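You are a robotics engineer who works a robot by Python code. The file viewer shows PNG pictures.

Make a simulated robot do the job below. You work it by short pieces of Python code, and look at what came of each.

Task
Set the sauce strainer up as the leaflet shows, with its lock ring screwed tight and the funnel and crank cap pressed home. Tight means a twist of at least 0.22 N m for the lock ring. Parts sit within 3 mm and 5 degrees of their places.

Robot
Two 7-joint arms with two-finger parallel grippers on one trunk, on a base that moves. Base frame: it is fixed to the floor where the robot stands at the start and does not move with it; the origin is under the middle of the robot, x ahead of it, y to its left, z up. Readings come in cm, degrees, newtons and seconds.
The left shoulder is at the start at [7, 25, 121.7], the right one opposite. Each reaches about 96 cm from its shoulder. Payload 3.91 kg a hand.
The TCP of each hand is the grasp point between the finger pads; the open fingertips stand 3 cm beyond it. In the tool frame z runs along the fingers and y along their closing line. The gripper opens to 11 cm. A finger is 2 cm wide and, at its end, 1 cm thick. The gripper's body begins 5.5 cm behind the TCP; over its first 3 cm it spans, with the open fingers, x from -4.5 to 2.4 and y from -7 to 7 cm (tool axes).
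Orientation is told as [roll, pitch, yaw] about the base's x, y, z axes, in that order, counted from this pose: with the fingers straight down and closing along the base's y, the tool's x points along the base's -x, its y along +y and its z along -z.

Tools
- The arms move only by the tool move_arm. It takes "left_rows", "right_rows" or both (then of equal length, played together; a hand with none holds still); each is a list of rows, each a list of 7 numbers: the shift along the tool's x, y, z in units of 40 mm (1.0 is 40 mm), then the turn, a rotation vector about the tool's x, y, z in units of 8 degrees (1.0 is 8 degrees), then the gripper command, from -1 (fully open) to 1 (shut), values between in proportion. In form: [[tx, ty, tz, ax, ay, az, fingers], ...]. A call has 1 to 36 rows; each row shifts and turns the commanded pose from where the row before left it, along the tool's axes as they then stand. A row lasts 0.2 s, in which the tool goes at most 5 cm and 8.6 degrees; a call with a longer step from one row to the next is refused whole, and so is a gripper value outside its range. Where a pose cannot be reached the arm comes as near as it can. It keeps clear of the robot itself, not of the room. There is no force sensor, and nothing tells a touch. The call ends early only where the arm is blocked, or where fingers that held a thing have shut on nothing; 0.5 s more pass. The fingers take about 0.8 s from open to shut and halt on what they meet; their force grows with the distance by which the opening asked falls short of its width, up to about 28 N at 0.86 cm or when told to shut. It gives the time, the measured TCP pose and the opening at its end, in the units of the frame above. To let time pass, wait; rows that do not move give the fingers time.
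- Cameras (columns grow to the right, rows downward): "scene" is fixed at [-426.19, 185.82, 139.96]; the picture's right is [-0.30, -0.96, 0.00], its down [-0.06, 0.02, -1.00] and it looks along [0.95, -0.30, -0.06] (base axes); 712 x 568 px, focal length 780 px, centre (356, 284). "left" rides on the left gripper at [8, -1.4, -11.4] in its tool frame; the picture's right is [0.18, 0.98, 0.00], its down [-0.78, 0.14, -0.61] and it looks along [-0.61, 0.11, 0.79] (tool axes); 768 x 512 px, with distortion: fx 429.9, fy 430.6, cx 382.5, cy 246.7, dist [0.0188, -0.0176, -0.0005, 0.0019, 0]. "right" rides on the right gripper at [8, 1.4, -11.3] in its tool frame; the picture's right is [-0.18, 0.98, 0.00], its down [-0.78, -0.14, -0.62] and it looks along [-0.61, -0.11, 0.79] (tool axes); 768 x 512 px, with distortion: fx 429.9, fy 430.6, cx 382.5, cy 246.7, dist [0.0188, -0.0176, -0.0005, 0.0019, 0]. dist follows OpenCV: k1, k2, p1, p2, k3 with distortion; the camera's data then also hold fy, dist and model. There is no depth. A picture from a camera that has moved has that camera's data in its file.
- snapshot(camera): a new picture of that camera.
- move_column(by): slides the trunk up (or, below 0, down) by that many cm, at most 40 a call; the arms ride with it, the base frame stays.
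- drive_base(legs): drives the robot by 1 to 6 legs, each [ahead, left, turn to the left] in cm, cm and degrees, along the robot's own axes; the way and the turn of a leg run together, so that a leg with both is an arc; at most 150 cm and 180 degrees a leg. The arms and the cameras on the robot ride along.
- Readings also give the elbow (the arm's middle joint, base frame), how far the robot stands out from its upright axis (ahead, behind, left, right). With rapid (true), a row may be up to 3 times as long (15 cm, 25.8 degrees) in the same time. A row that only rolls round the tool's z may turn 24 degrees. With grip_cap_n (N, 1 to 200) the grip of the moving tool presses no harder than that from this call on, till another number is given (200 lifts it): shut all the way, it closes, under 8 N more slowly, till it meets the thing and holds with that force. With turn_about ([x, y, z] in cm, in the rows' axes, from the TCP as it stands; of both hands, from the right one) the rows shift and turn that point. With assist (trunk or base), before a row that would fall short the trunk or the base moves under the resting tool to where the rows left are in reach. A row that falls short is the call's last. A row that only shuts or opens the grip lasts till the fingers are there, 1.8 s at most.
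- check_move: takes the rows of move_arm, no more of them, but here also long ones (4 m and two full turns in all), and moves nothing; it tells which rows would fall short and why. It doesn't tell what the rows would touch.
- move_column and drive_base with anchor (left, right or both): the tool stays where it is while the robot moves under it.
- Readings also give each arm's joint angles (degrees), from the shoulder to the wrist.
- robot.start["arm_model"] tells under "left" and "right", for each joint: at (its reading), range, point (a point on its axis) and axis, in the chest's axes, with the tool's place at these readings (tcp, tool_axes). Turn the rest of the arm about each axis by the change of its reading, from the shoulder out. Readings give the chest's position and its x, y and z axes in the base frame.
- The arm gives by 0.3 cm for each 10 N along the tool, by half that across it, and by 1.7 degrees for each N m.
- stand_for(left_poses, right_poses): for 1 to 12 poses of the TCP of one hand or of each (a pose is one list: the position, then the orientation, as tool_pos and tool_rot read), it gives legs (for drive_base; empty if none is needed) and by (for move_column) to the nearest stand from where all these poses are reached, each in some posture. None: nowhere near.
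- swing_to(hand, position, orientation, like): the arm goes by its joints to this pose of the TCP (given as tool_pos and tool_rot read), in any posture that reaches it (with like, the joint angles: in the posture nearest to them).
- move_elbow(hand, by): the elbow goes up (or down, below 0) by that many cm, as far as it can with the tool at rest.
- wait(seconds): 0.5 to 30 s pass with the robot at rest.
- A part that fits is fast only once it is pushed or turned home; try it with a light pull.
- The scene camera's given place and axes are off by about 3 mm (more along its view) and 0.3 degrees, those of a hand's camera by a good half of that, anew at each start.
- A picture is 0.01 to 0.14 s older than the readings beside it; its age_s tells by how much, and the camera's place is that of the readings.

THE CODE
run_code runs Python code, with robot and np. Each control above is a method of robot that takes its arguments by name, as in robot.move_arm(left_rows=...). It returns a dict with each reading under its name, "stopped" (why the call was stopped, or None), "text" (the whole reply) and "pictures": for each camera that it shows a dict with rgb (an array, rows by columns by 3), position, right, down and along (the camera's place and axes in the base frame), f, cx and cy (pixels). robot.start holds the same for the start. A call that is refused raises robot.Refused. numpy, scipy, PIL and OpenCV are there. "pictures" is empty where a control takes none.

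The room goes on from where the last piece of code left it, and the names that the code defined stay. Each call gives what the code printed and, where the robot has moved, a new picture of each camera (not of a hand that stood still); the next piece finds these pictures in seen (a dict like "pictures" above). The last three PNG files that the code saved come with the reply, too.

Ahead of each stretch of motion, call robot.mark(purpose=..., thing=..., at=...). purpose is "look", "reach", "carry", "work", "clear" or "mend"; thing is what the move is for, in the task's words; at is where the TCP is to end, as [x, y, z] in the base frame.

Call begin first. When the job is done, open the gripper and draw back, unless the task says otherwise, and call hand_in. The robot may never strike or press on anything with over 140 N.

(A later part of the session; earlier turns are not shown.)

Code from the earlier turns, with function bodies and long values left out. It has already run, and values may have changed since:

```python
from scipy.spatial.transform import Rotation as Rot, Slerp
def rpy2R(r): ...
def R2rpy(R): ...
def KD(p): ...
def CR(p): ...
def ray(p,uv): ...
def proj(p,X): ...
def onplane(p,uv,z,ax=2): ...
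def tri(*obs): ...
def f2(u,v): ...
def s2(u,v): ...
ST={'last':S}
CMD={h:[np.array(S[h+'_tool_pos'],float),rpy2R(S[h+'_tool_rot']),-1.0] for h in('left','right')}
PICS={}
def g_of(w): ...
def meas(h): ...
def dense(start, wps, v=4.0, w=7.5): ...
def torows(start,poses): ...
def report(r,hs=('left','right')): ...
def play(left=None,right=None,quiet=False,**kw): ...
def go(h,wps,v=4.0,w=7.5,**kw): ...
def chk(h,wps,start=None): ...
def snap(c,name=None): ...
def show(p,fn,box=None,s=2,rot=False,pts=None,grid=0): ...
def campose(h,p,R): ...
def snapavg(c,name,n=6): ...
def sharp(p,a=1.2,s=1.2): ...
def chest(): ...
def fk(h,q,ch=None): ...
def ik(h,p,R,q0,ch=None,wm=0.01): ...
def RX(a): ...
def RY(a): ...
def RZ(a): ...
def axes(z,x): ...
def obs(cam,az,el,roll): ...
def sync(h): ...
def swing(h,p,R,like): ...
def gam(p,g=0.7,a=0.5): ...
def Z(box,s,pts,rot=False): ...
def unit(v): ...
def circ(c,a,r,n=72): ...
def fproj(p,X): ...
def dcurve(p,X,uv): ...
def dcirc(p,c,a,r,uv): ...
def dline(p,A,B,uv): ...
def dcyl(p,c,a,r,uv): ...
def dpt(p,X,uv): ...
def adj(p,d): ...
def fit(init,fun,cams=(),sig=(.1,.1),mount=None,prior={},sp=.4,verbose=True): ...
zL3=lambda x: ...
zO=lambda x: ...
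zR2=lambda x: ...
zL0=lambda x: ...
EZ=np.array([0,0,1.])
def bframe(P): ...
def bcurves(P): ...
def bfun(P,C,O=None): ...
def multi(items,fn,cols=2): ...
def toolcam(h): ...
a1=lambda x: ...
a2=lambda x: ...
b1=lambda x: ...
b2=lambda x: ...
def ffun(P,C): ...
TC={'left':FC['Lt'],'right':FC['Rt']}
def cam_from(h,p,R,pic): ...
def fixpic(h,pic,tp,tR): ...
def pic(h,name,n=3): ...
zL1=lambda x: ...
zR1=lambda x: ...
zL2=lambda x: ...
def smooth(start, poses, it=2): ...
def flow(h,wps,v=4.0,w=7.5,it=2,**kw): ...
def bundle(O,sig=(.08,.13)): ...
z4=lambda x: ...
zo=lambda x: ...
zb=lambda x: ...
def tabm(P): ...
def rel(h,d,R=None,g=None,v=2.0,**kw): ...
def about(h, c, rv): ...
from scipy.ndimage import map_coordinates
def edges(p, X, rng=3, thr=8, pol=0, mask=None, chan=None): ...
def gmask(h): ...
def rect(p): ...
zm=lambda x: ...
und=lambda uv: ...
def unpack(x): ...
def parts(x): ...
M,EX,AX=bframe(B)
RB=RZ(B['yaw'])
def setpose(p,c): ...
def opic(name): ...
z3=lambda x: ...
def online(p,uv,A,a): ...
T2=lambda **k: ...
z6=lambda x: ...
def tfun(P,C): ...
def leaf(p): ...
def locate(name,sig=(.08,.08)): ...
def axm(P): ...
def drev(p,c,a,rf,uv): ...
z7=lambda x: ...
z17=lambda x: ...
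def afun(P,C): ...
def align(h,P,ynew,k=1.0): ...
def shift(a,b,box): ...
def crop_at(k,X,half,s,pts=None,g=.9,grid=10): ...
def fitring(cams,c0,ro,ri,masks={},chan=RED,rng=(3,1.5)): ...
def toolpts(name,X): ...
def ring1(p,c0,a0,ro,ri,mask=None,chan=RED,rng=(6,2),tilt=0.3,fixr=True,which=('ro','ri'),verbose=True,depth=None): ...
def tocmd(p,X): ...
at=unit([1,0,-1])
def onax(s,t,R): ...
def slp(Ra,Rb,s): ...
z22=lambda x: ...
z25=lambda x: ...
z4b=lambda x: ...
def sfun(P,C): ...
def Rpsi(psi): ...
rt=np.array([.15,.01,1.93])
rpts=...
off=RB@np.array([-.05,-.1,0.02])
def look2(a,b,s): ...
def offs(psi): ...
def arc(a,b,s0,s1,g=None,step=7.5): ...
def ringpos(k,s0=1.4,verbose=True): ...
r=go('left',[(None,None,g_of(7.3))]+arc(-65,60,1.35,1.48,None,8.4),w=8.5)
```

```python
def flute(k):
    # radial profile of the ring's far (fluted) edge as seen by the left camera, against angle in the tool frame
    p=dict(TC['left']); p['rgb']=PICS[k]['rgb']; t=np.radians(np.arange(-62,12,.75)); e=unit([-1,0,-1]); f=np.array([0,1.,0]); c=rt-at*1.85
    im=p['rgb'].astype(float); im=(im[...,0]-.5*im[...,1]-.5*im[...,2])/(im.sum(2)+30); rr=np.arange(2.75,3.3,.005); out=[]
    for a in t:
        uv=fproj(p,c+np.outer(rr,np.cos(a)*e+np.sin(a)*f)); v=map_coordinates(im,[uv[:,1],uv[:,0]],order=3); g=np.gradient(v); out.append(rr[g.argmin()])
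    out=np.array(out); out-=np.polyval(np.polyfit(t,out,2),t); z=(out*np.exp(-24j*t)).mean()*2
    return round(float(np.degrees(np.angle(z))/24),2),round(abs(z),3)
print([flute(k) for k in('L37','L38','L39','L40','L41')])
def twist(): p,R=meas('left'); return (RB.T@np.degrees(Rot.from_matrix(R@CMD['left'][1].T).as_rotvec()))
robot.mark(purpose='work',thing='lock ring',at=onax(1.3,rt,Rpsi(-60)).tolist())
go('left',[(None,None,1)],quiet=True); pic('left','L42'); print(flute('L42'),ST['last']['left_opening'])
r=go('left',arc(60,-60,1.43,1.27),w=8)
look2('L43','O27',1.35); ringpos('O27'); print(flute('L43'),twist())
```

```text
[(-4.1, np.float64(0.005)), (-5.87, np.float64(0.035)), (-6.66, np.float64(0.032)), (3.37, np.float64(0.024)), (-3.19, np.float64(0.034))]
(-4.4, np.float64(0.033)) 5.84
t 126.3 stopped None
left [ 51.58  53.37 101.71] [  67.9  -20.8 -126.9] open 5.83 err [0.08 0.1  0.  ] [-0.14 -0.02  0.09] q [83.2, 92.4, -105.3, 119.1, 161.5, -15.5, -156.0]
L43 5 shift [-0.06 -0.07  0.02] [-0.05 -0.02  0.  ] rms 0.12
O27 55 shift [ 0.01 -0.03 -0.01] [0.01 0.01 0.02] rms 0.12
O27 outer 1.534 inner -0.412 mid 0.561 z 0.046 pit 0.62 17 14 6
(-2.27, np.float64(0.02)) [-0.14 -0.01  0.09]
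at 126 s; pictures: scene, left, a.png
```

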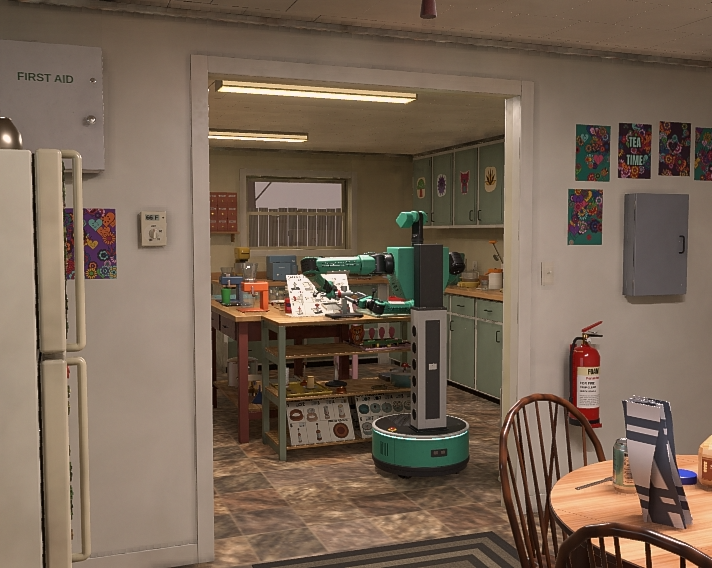

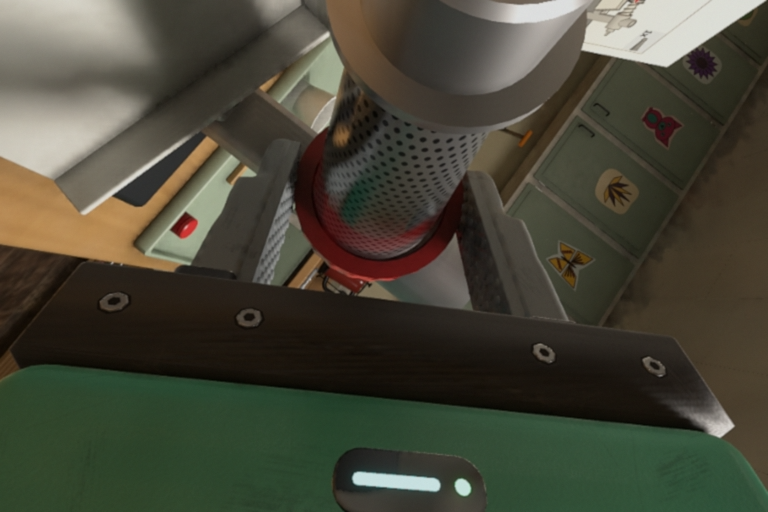

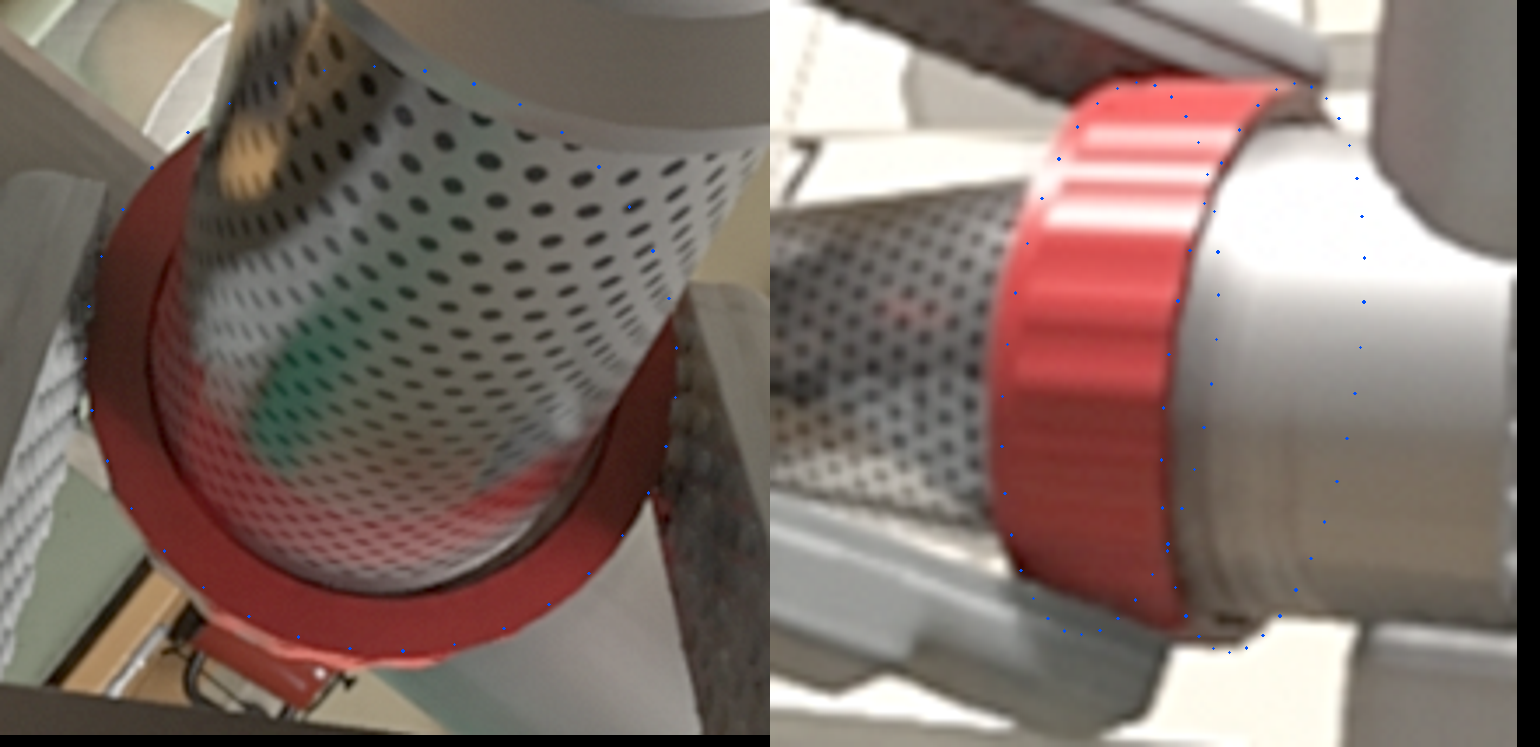

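```python
N=[0]
def rstate(tag):
    N[0]+=1; a,b=f'Lr{N[0]}',f'Or{N[0]}'; pic('left',a);opic(b);locate(b); P=ringpos(b); print('  >>',tag,a,'flute',flute(a),'twist',twist(),'open',ST['last']['left_opening']); return P
def back(s,a=-60):
    robot.mark(purpose='reach',thing='lock ring',at=onax(s,rt,Rpsi(60)).tolist())
    go('left',[(None,None,g_of(7.3))]+arc(a,60,s-.08,s,None,8.0)+[(None,None,1)],w=8.5,quiet=True)
    robot.mark(purpose='work',thing='lock ring',at=onax(s-.1,rt,Rpsi(-60)).tolist())
def strip(ns): multi([(gam(PICS[f'Lr{n}']),(285,205,425,290),3.7,None,0) for n in ns]+[(gam(PICS[f'Or{n}']),(440,95,530,200),5,None,0) for n in ns],'a.png',len(ns))
back(1.35); rstate('start')
go('left',arc(60,0,1.34,1.29),w=8,quiet=True); rstate('0')
go('left',arc(0,-60,1.29,1.22),w=8); rstate('-60')
strip([1,2,3])
```

```text
Or1 55 shift [-0.02 -0.01  0.01] [ 0.01 -0.02  0.02] rms 0.41
Or1 outer 1.517 inner -0.435 mid 0.541 z -0.049 pit -0.79 15 18 8
  >> start Lr1 flute (-4.08, np.float64(0.019)) twist [-0.26  0.15  0.06] open 5.87
Or2 60 shift [ 0.01  0.   -0.02] [-0.    0.   -0.01] rms 0.34
Or2 outer 1.488 inner -0.486 mid 0.501 z -0.010 pit -0.18 8 15 7
  >> 0 Lr2 flute (-1.38, np.float64(0.038)) twist [ 0.1   0.28 -0.32] open 5.86
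t 135.1 stopped None
left [ 51.6   53.26 101.66] [  67.8  -20.8 -126.7] open 5.86 err [ 0.1   0.04 -0.05] [-0.08  0.05  0.26] q [75.1, 92.3, -97.2, 119.4, 161.7, -14.9, -155.8]
Or3 55 shift [-0.01 -0.02  0.  ] [ 0.01 -0.   -0.01] rms 0.36
Or3 outer 1.420 inner -0.557 mid 0.431 z 0.047 pit 0.02 19 18 6
  >> -60 Lr3 flute (0.95, np.float64(0.008)) twist [-0.08  0.06  0.26] open 5.86
at 135 s; pictures: scene, a.png
```

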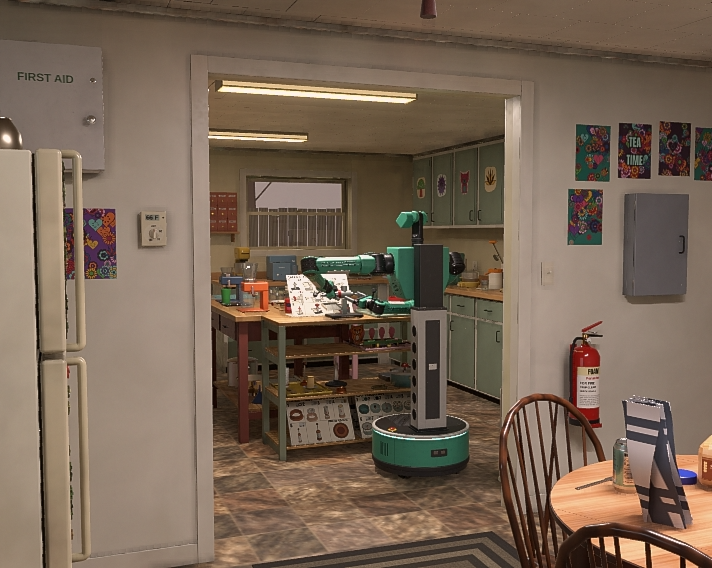

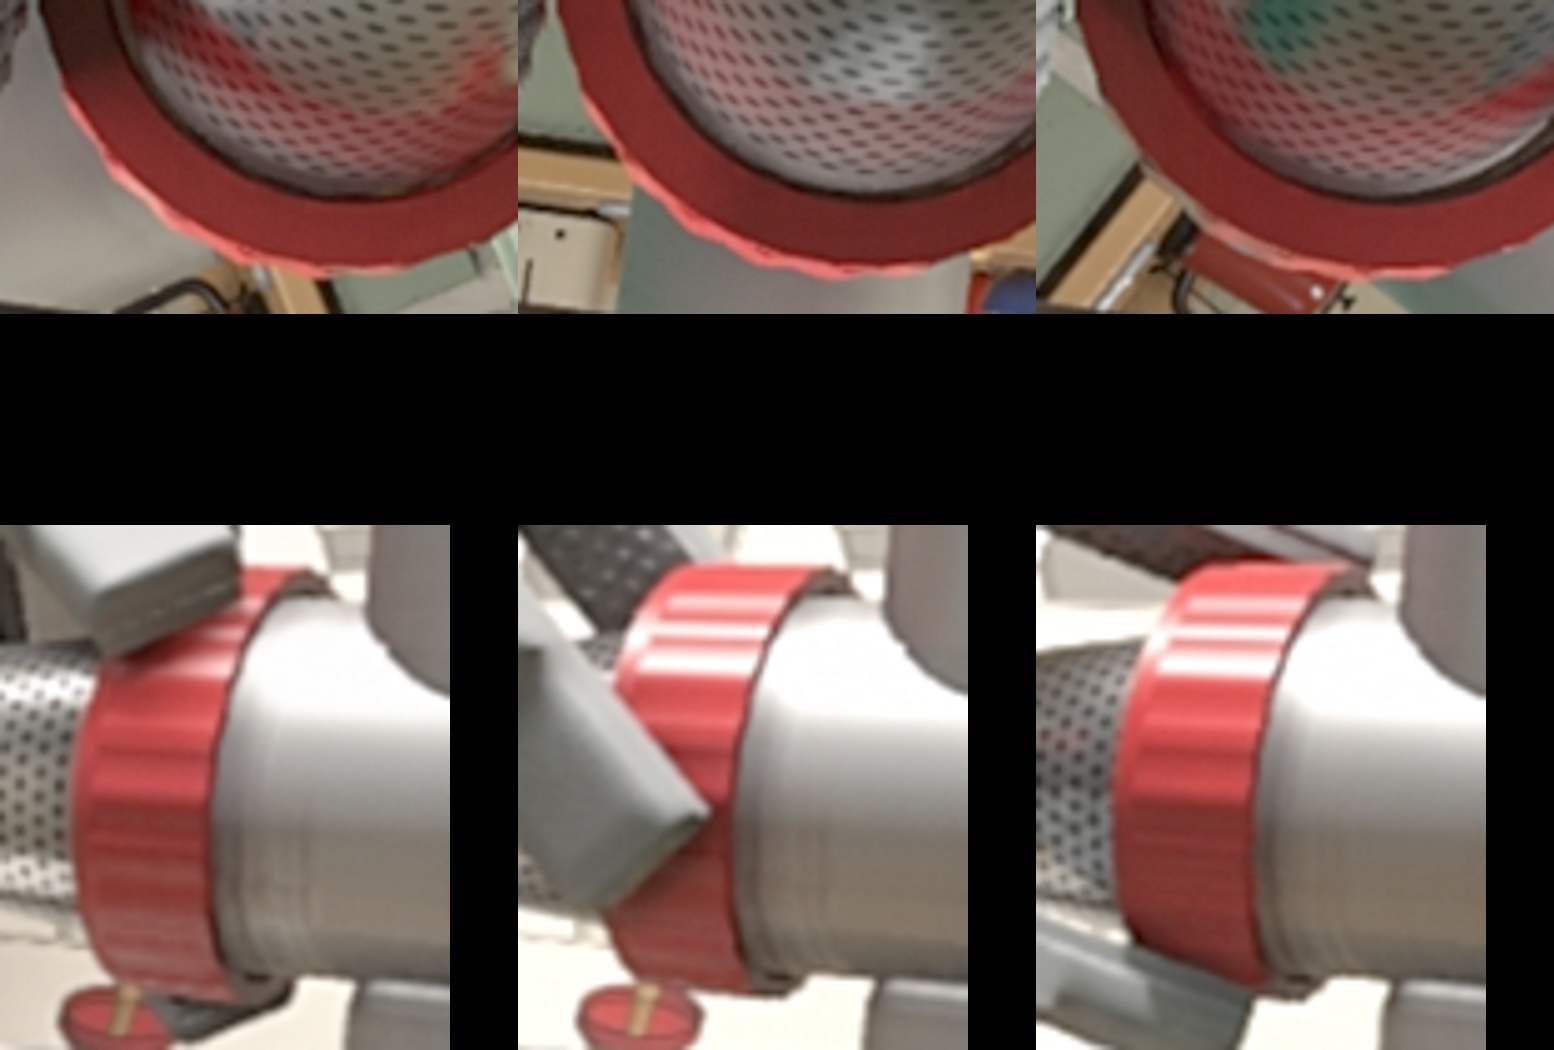

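```python
back(1.25); rstate('start')
go('left',arc(60,7.5,1.24,1.2),w=8,quiet=True); rstate('7.5')
strip([3,4,5])
```

```text
Or4 53 shift [-0.04 -0.01  0.01] [ 0.01 -0.01  0.01] rms 0.36
Or4 outer 1.415 inner -0.555 mid 0.430 z -0.052 pit -1.23 16 21 7
  >> start Lr4 flute (-4.73, np.float64(0.031)) twist [-0.26  0.15  0.16] open 5.92
Or5 59 shift [-0.03 -0.01 -0.  ] [ 0.01 -0.02 -0.01] rms 0.23
Or5 outer 1.390 inner -0.582 mid 0.404 z 0.016 pit -0.09 5 13 6
  >> 7.5 Lr5 flute (-4.4, np.float64(0.064)) twist [-0.32  0.21  0.08] open 5.92
at 142 s; pictures: scene, left, a.png
```

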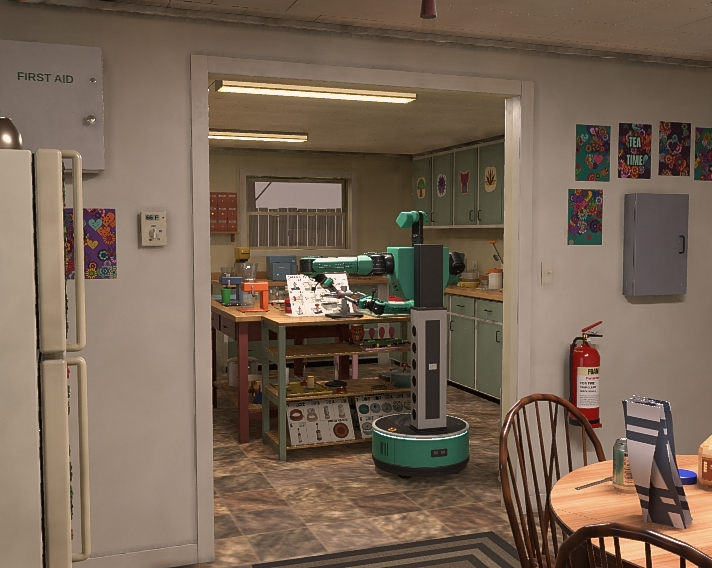

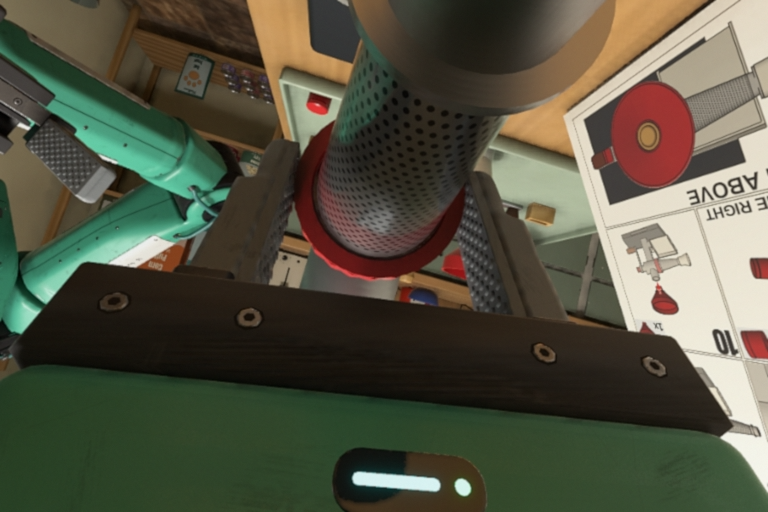

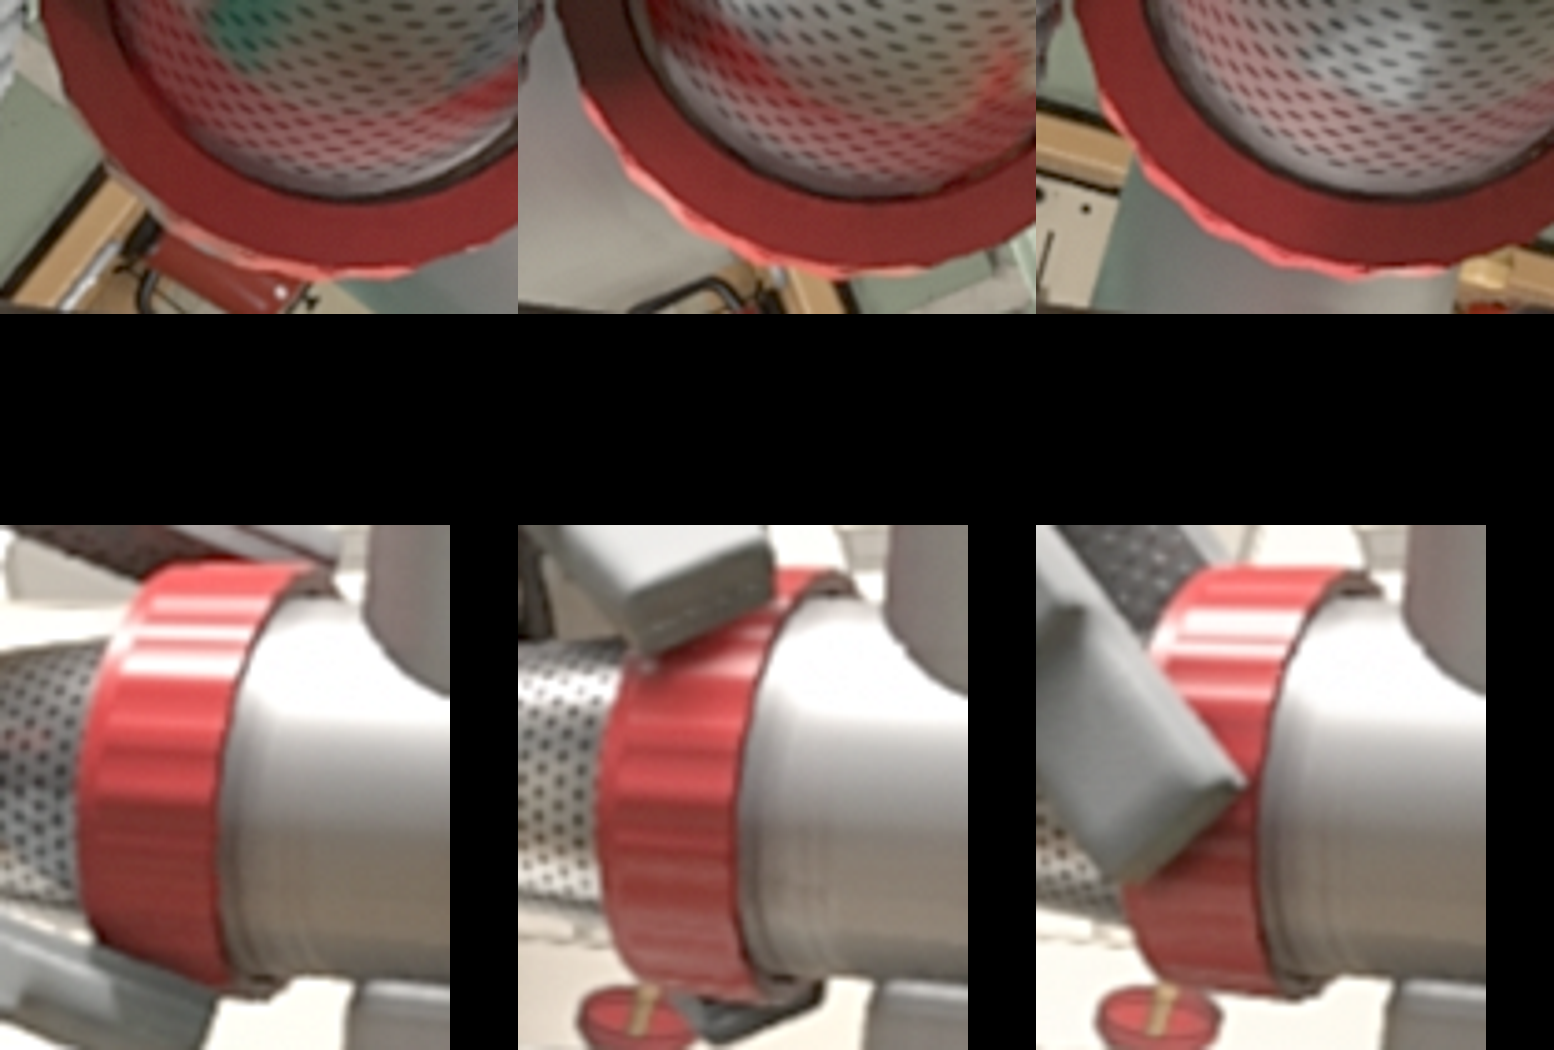

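```python
go('left',arc(7.5,-60,1.2,1.13),w=8,quiet=True); rstate('-60')
strip([4,5,6])
```

```text
Or6 55 shift [-0.01 -0.03  0.01] [0.02 0.01 0.01] rms 0.81
Or6 outer 1.337 inner -0.615 mid 0.361 z 0.063 pit 0.65 19 14 6
  >> -60 Lr6 flute (-0.62, np.float64(0.016)) twist [-0.   -0.01  0.16] open 5.92
at 144 s; pictures: scene, left, a.png
```

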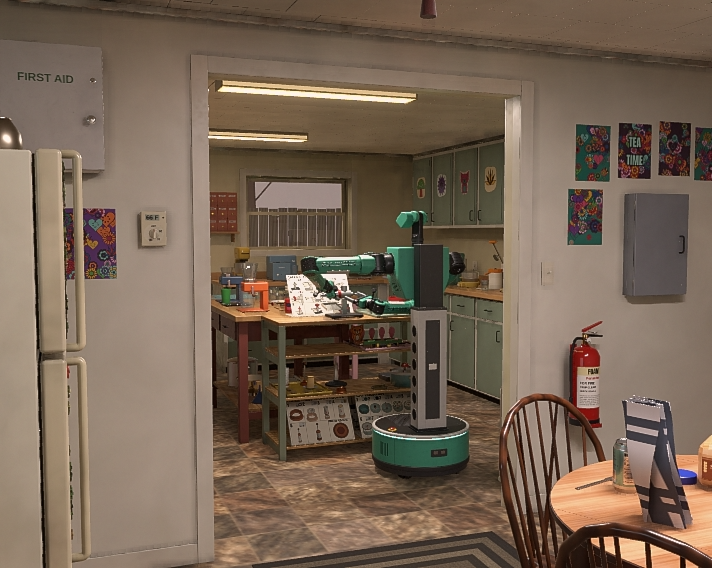

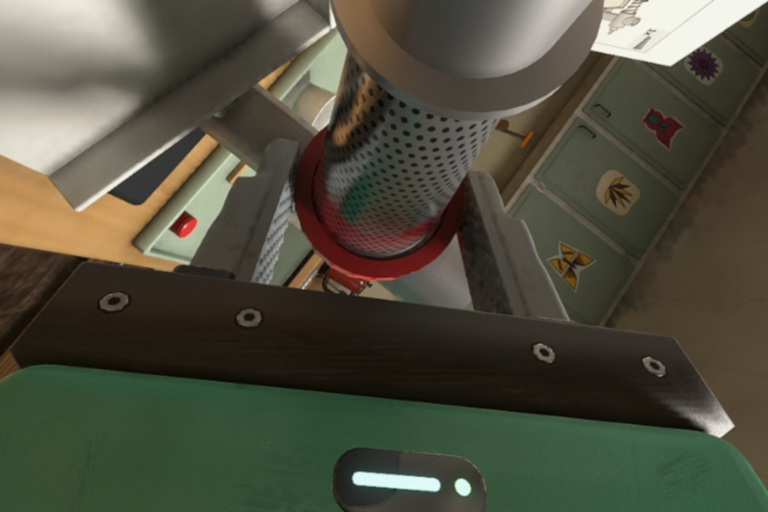

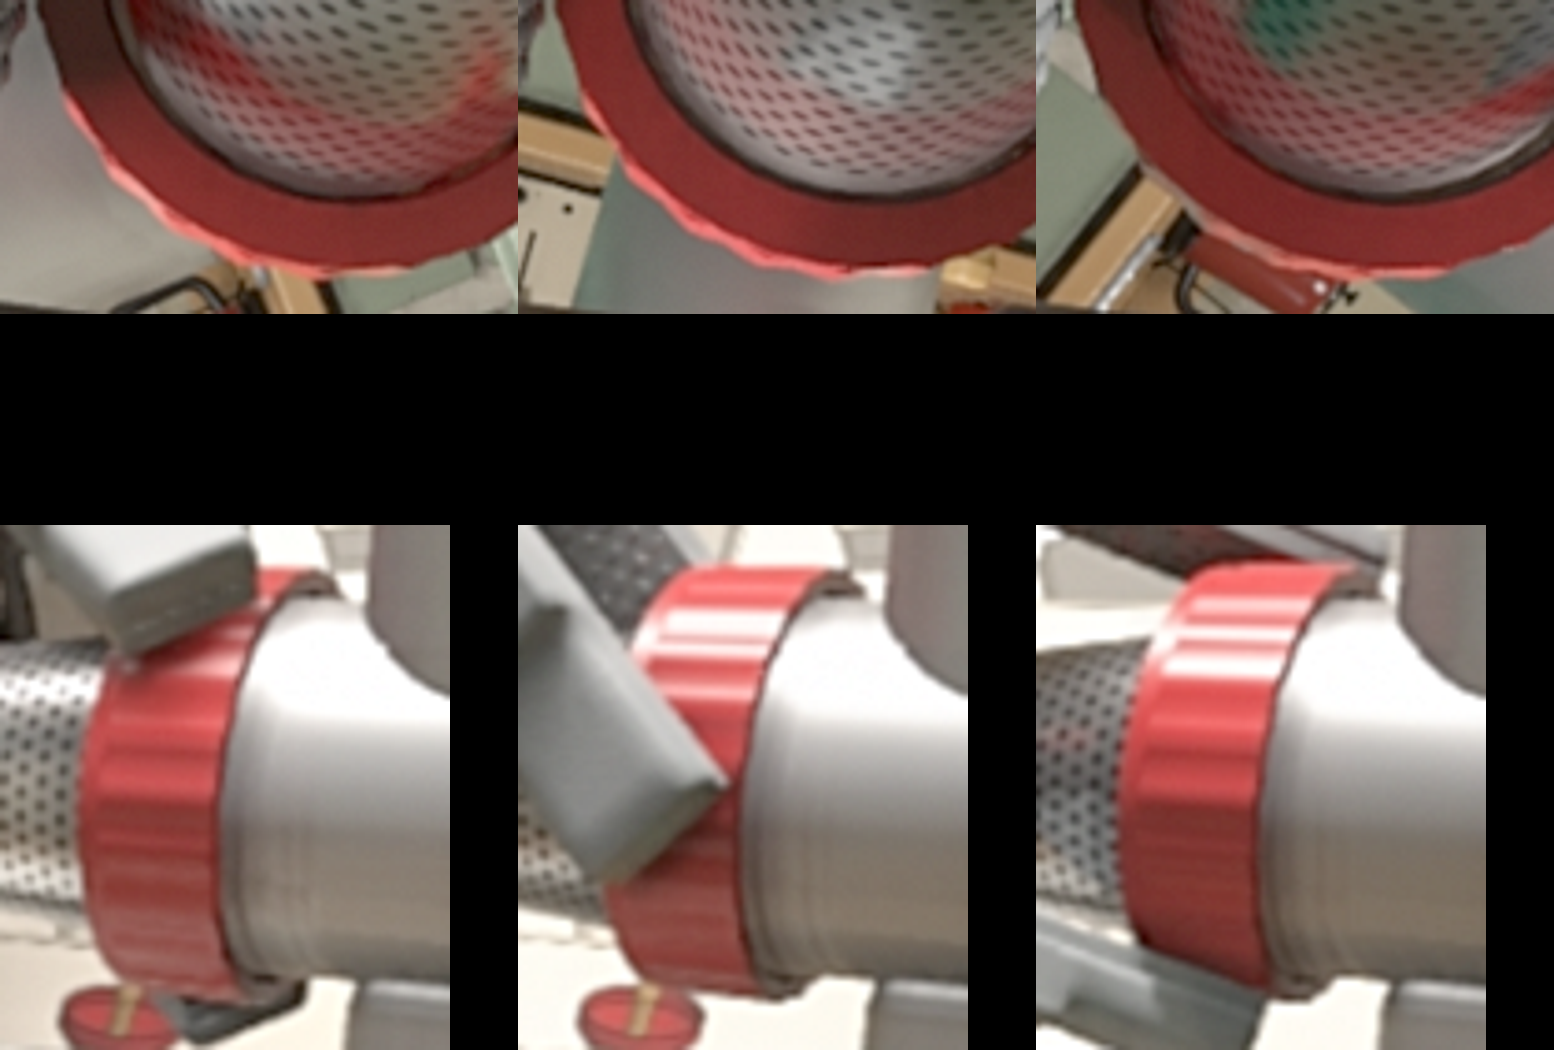

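```python
back(1.16); rstate('start')
go('left',arc(60,7.5,1.15,1.11),w=8,quiet=True); rstate('7.5')
strip([6,7,8])
```

```text
Or7 53 shift [-0.   -0.01 -0.02] [0.   0.01 0.02] rms 0.37
Or7 outer 1.323 inner -0.633 mid 0.345 z -0.059 pit -1.18 15 17 5
  >> start Lr7 flute (-3.27, np.float64(0.028)) twist [-0.43  0.5  -0.08] open 5.86
Or8 58 shift [-0.01 -0.02 -0.  ] [0.01 0.01 0.01] rms 0.21
Or8 outer 1.291 inner -0.664 mid 0.313 z 0.001 pit -0.28 8 12 7
  >> 7.5 Lr8 flute (-2.51, np.float64(0.051)) twist [-0.16  0.52 -0.2 ] open 5.84
at 151 s; pictures: scene, left, a.png
```

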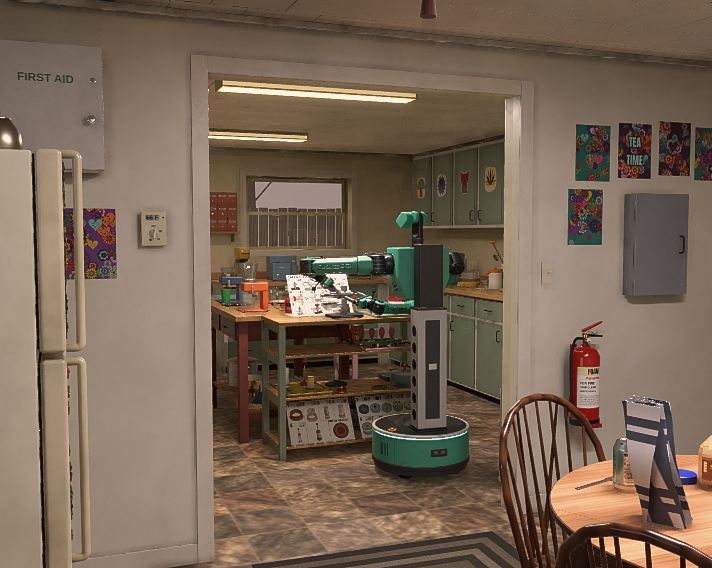

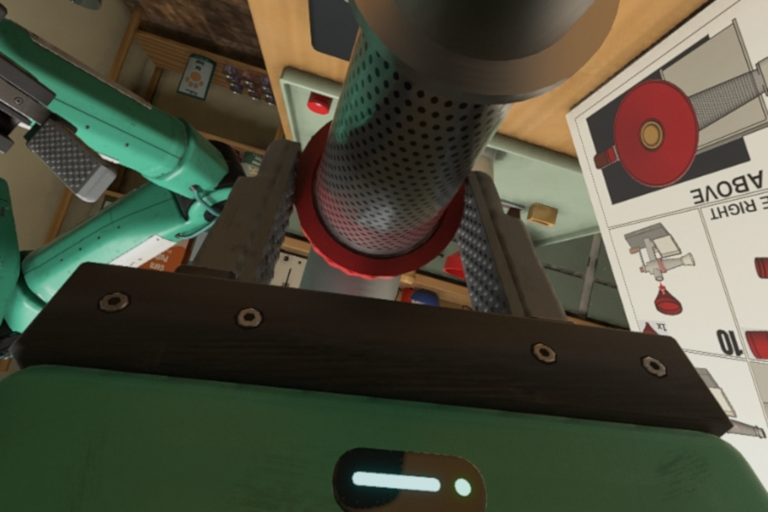

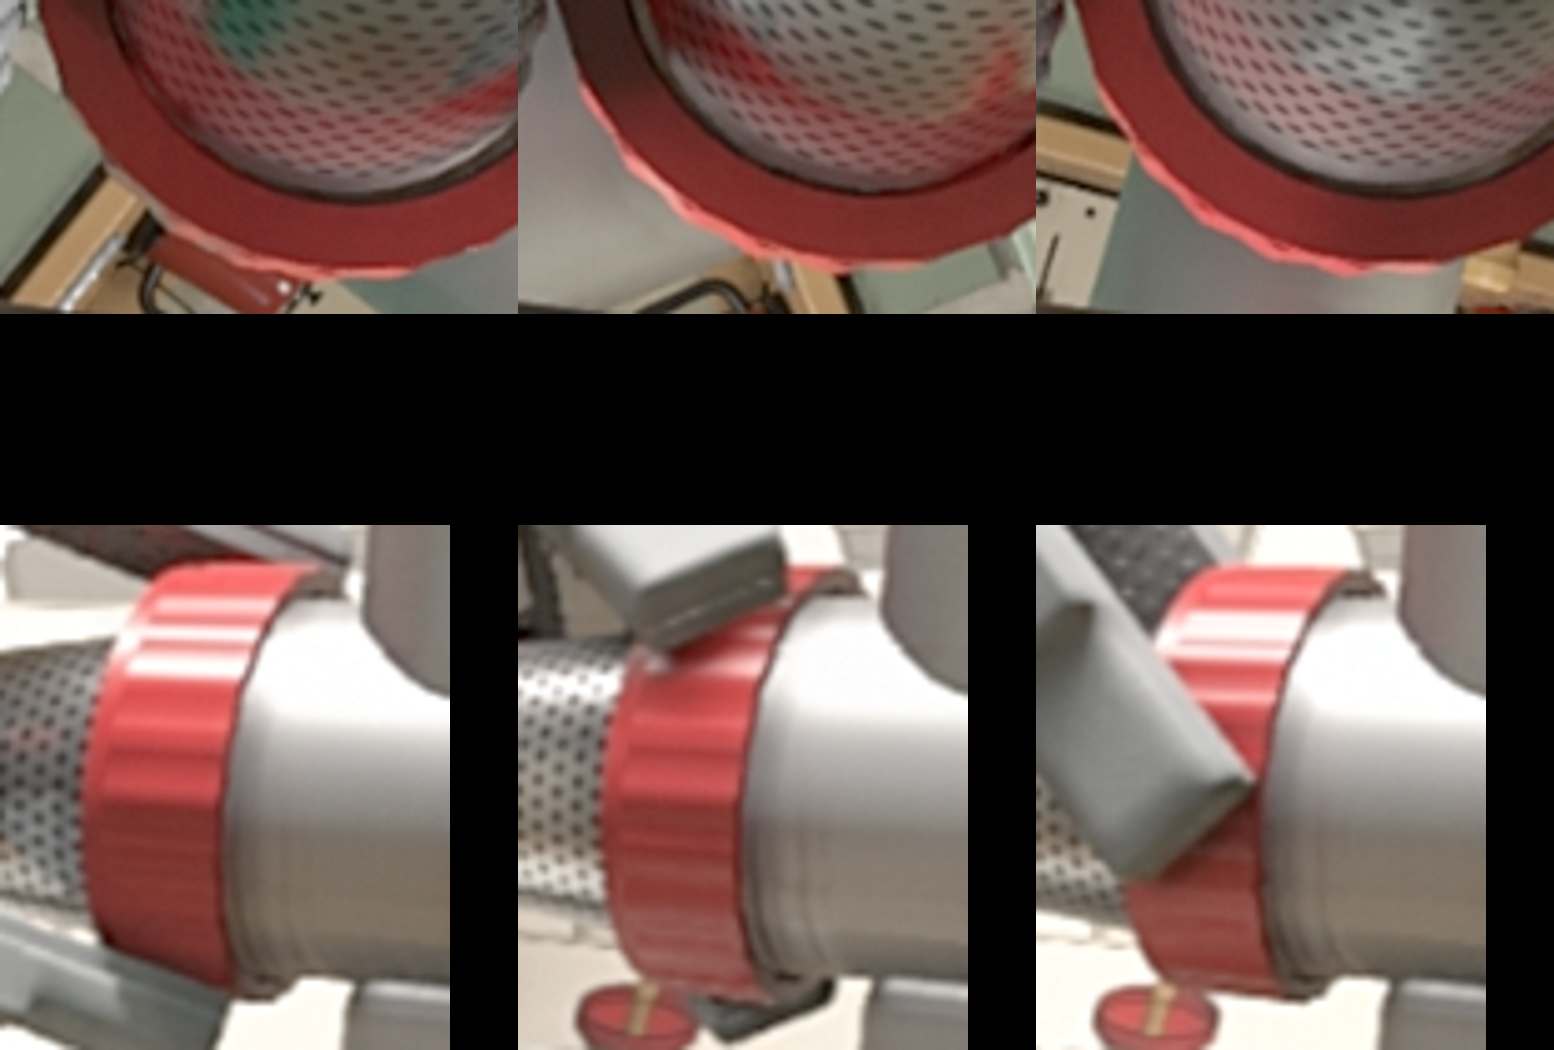

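```python
go('left',arc(7.5,-30,1.11,1.08),w=8,quiet=True); rstate('-30')
strip([7,8,9])
```

```text
Or9 56 shift [ 0.01 -0.03 -0.01] [-0.    0.03  0.02] rms 0.13
Or9 outer 1.273 inner -0.694 mid 0.290 z 0.047 pit 0.50 13 12 6
  >> -30 Lr9 flute (-3.08, np.float64(0.058)) twist [-0.04  0.23 -0.11] open 5.84
at 152 s; pictures: scene, left, a.png
```

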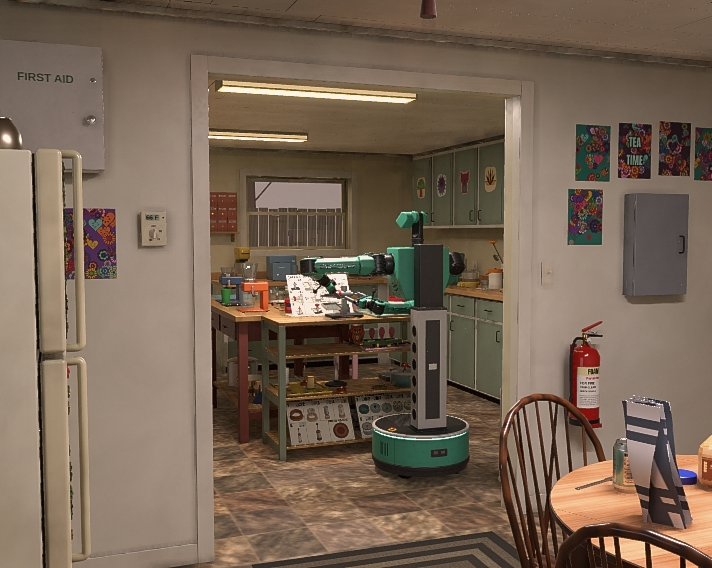

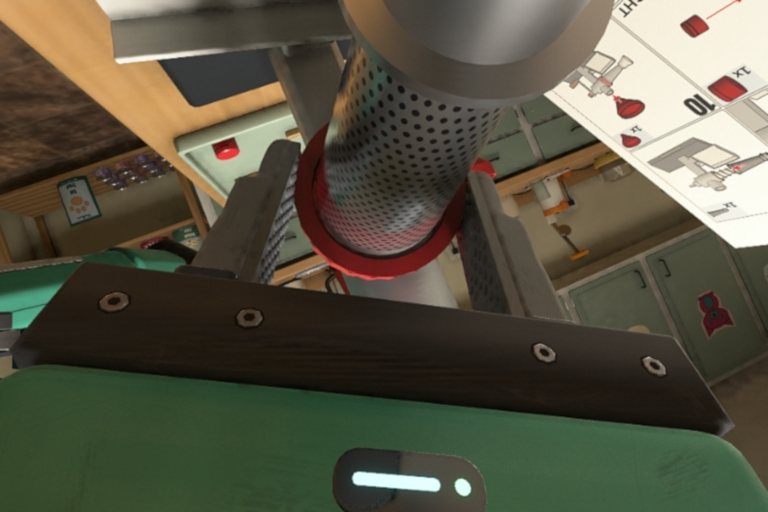

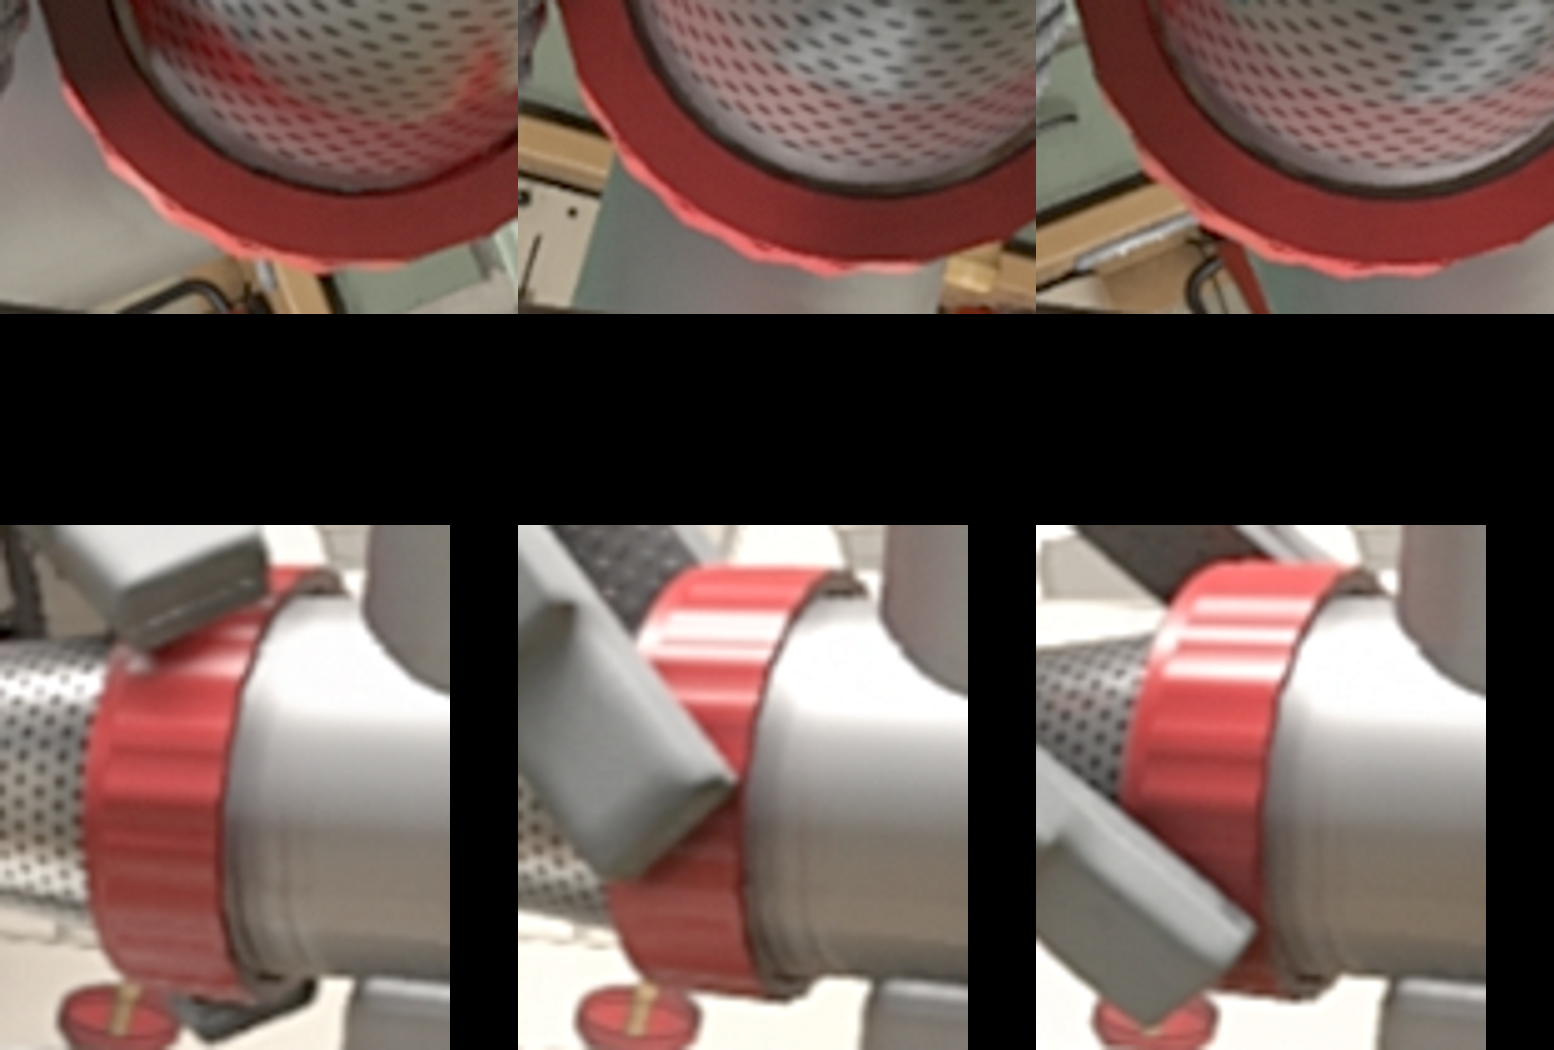

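```python
go('left',arc(-30,-60,1.08,1.04),w=8,quiet=True); rstate('-60')
if twist()[1]<.45 and abs(ST['last']['left_opening']-5.84)<.025:
    back(1.07); rstate('start')
    go('left',arc(60,7.5,1.06,1.02),w=8,quiet=True); rstate('7.5')
strip([N[0]-2,N[0]-1,N[0]])
```

```text
Or10 55 shift [-0.   -0.02 -0.01] [0.01 0.02 0.01] rms 0.85
Or10 outer 1.221 inner -0.395 mid 0.413 z 0.033 pit -0.17 18 2 6
  >> -60 Lr10 flute (0.01, np.float64(0.024)) twist [-0.3   0.25  0.06] open 5.84
Or11 54 shift [-0.04 -0.01  0.01] [ 0.01 -0.01  0.02] rms 0.72
Or11 outer 1.205 inner -0.598 mid 0.303 z -0.078 pit -1.99 14 3 6
  >> start Lr11 flute (-0.19, np.float64(0.004)) twist [-0.2   0.7  -0.18] open 5.91
Or12 60 shift [-0.03  0.01 -0.01] [-0.   -0.01 -0.03] rms 0.67
Or12 outer 1.213 inner -0.415 mid 0.399 z -0.032 pit -0.87 8 4 10
  >> 7.5 Lr12 flute (-1.01, np.float64(0.032)) twist [-0.19  0.73 -0.11] open 5.89
at 160 s; pictures: scene, left, a.png
```

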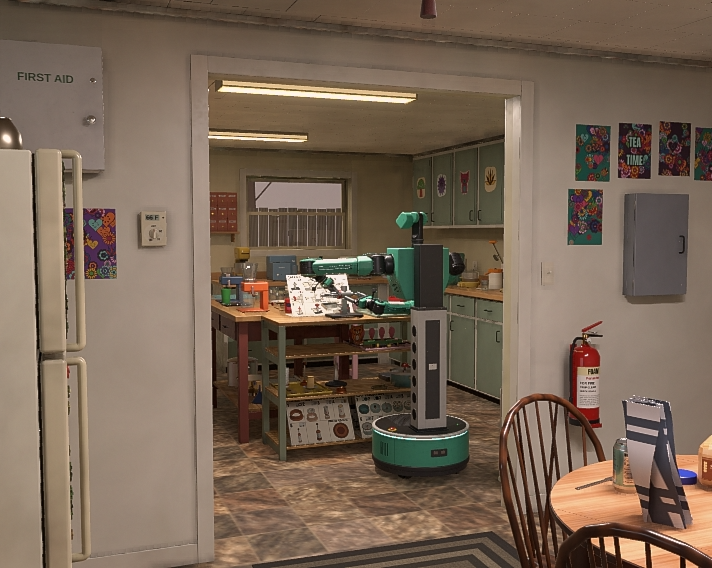

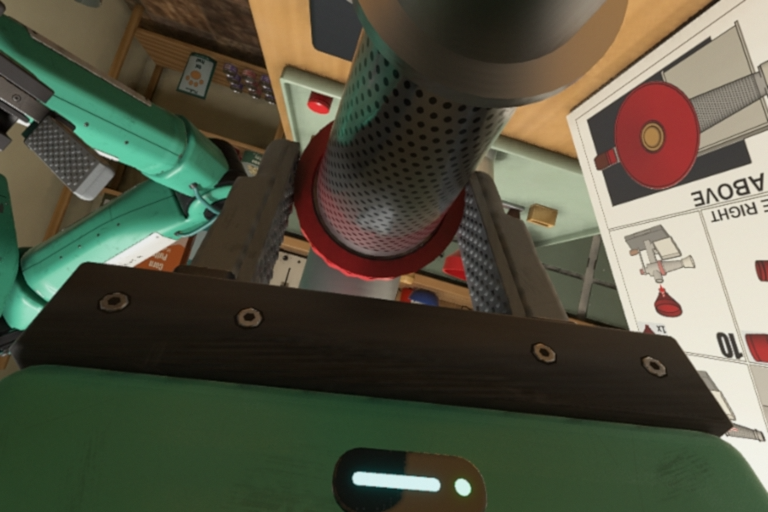

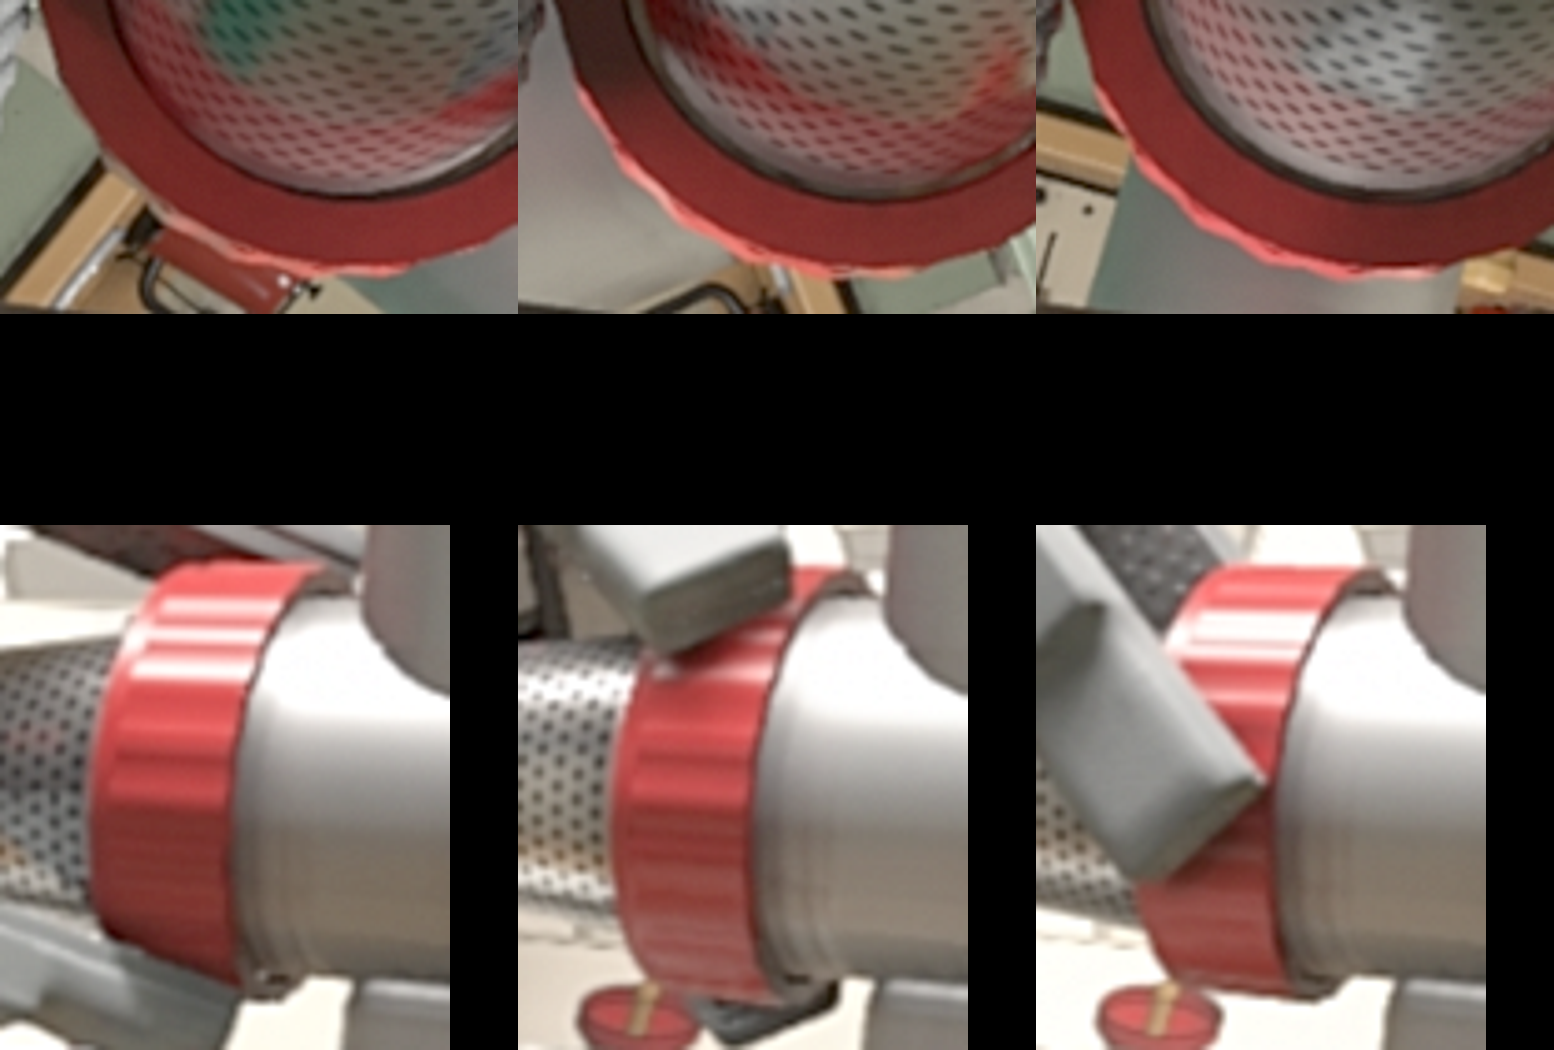

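```python
ringpos.__defaults__=(1.05,True)
for k in('Or9','Or10','Or11','Or12'): ringpos(k)
go('left',arc(7.5,-30,1.02,.99),w=8,quiet=True); rstate('-30')
strip([N[0]-2,N[0]-1,N[0]])
```

```text
Or9 outer 1.278 inner -0.698 mid 0.290 z 0.054 pit 0.69 13 15 6
Or10 outer 1.224 inner -0.736 mid 0.244 z 0.036 pit 0.03 18 15 6
Or11 outer 1.213 inner -0.734 mid 0.239 z -0.059 pit -0.77 13 19 6
Or12 outer 1.208 inner -0.766 mid 0.221 z -0.015 pit -0.05 8 12 10
Or13 56 shift [ 0.   -0.04 -0.01] [0.   0.04 0.01] rms 0.16
Or13 outer 1.171 inner -0.786 mid 0.193 z 0.056 pit 0.78 12 15 6
  >> -30 Lr13 flute (-3.02, np.float64(0.041)) twist [ 0.05  0.18 -0.01] open 5.89
at 162 s; pictures: scene, left, a.png
```

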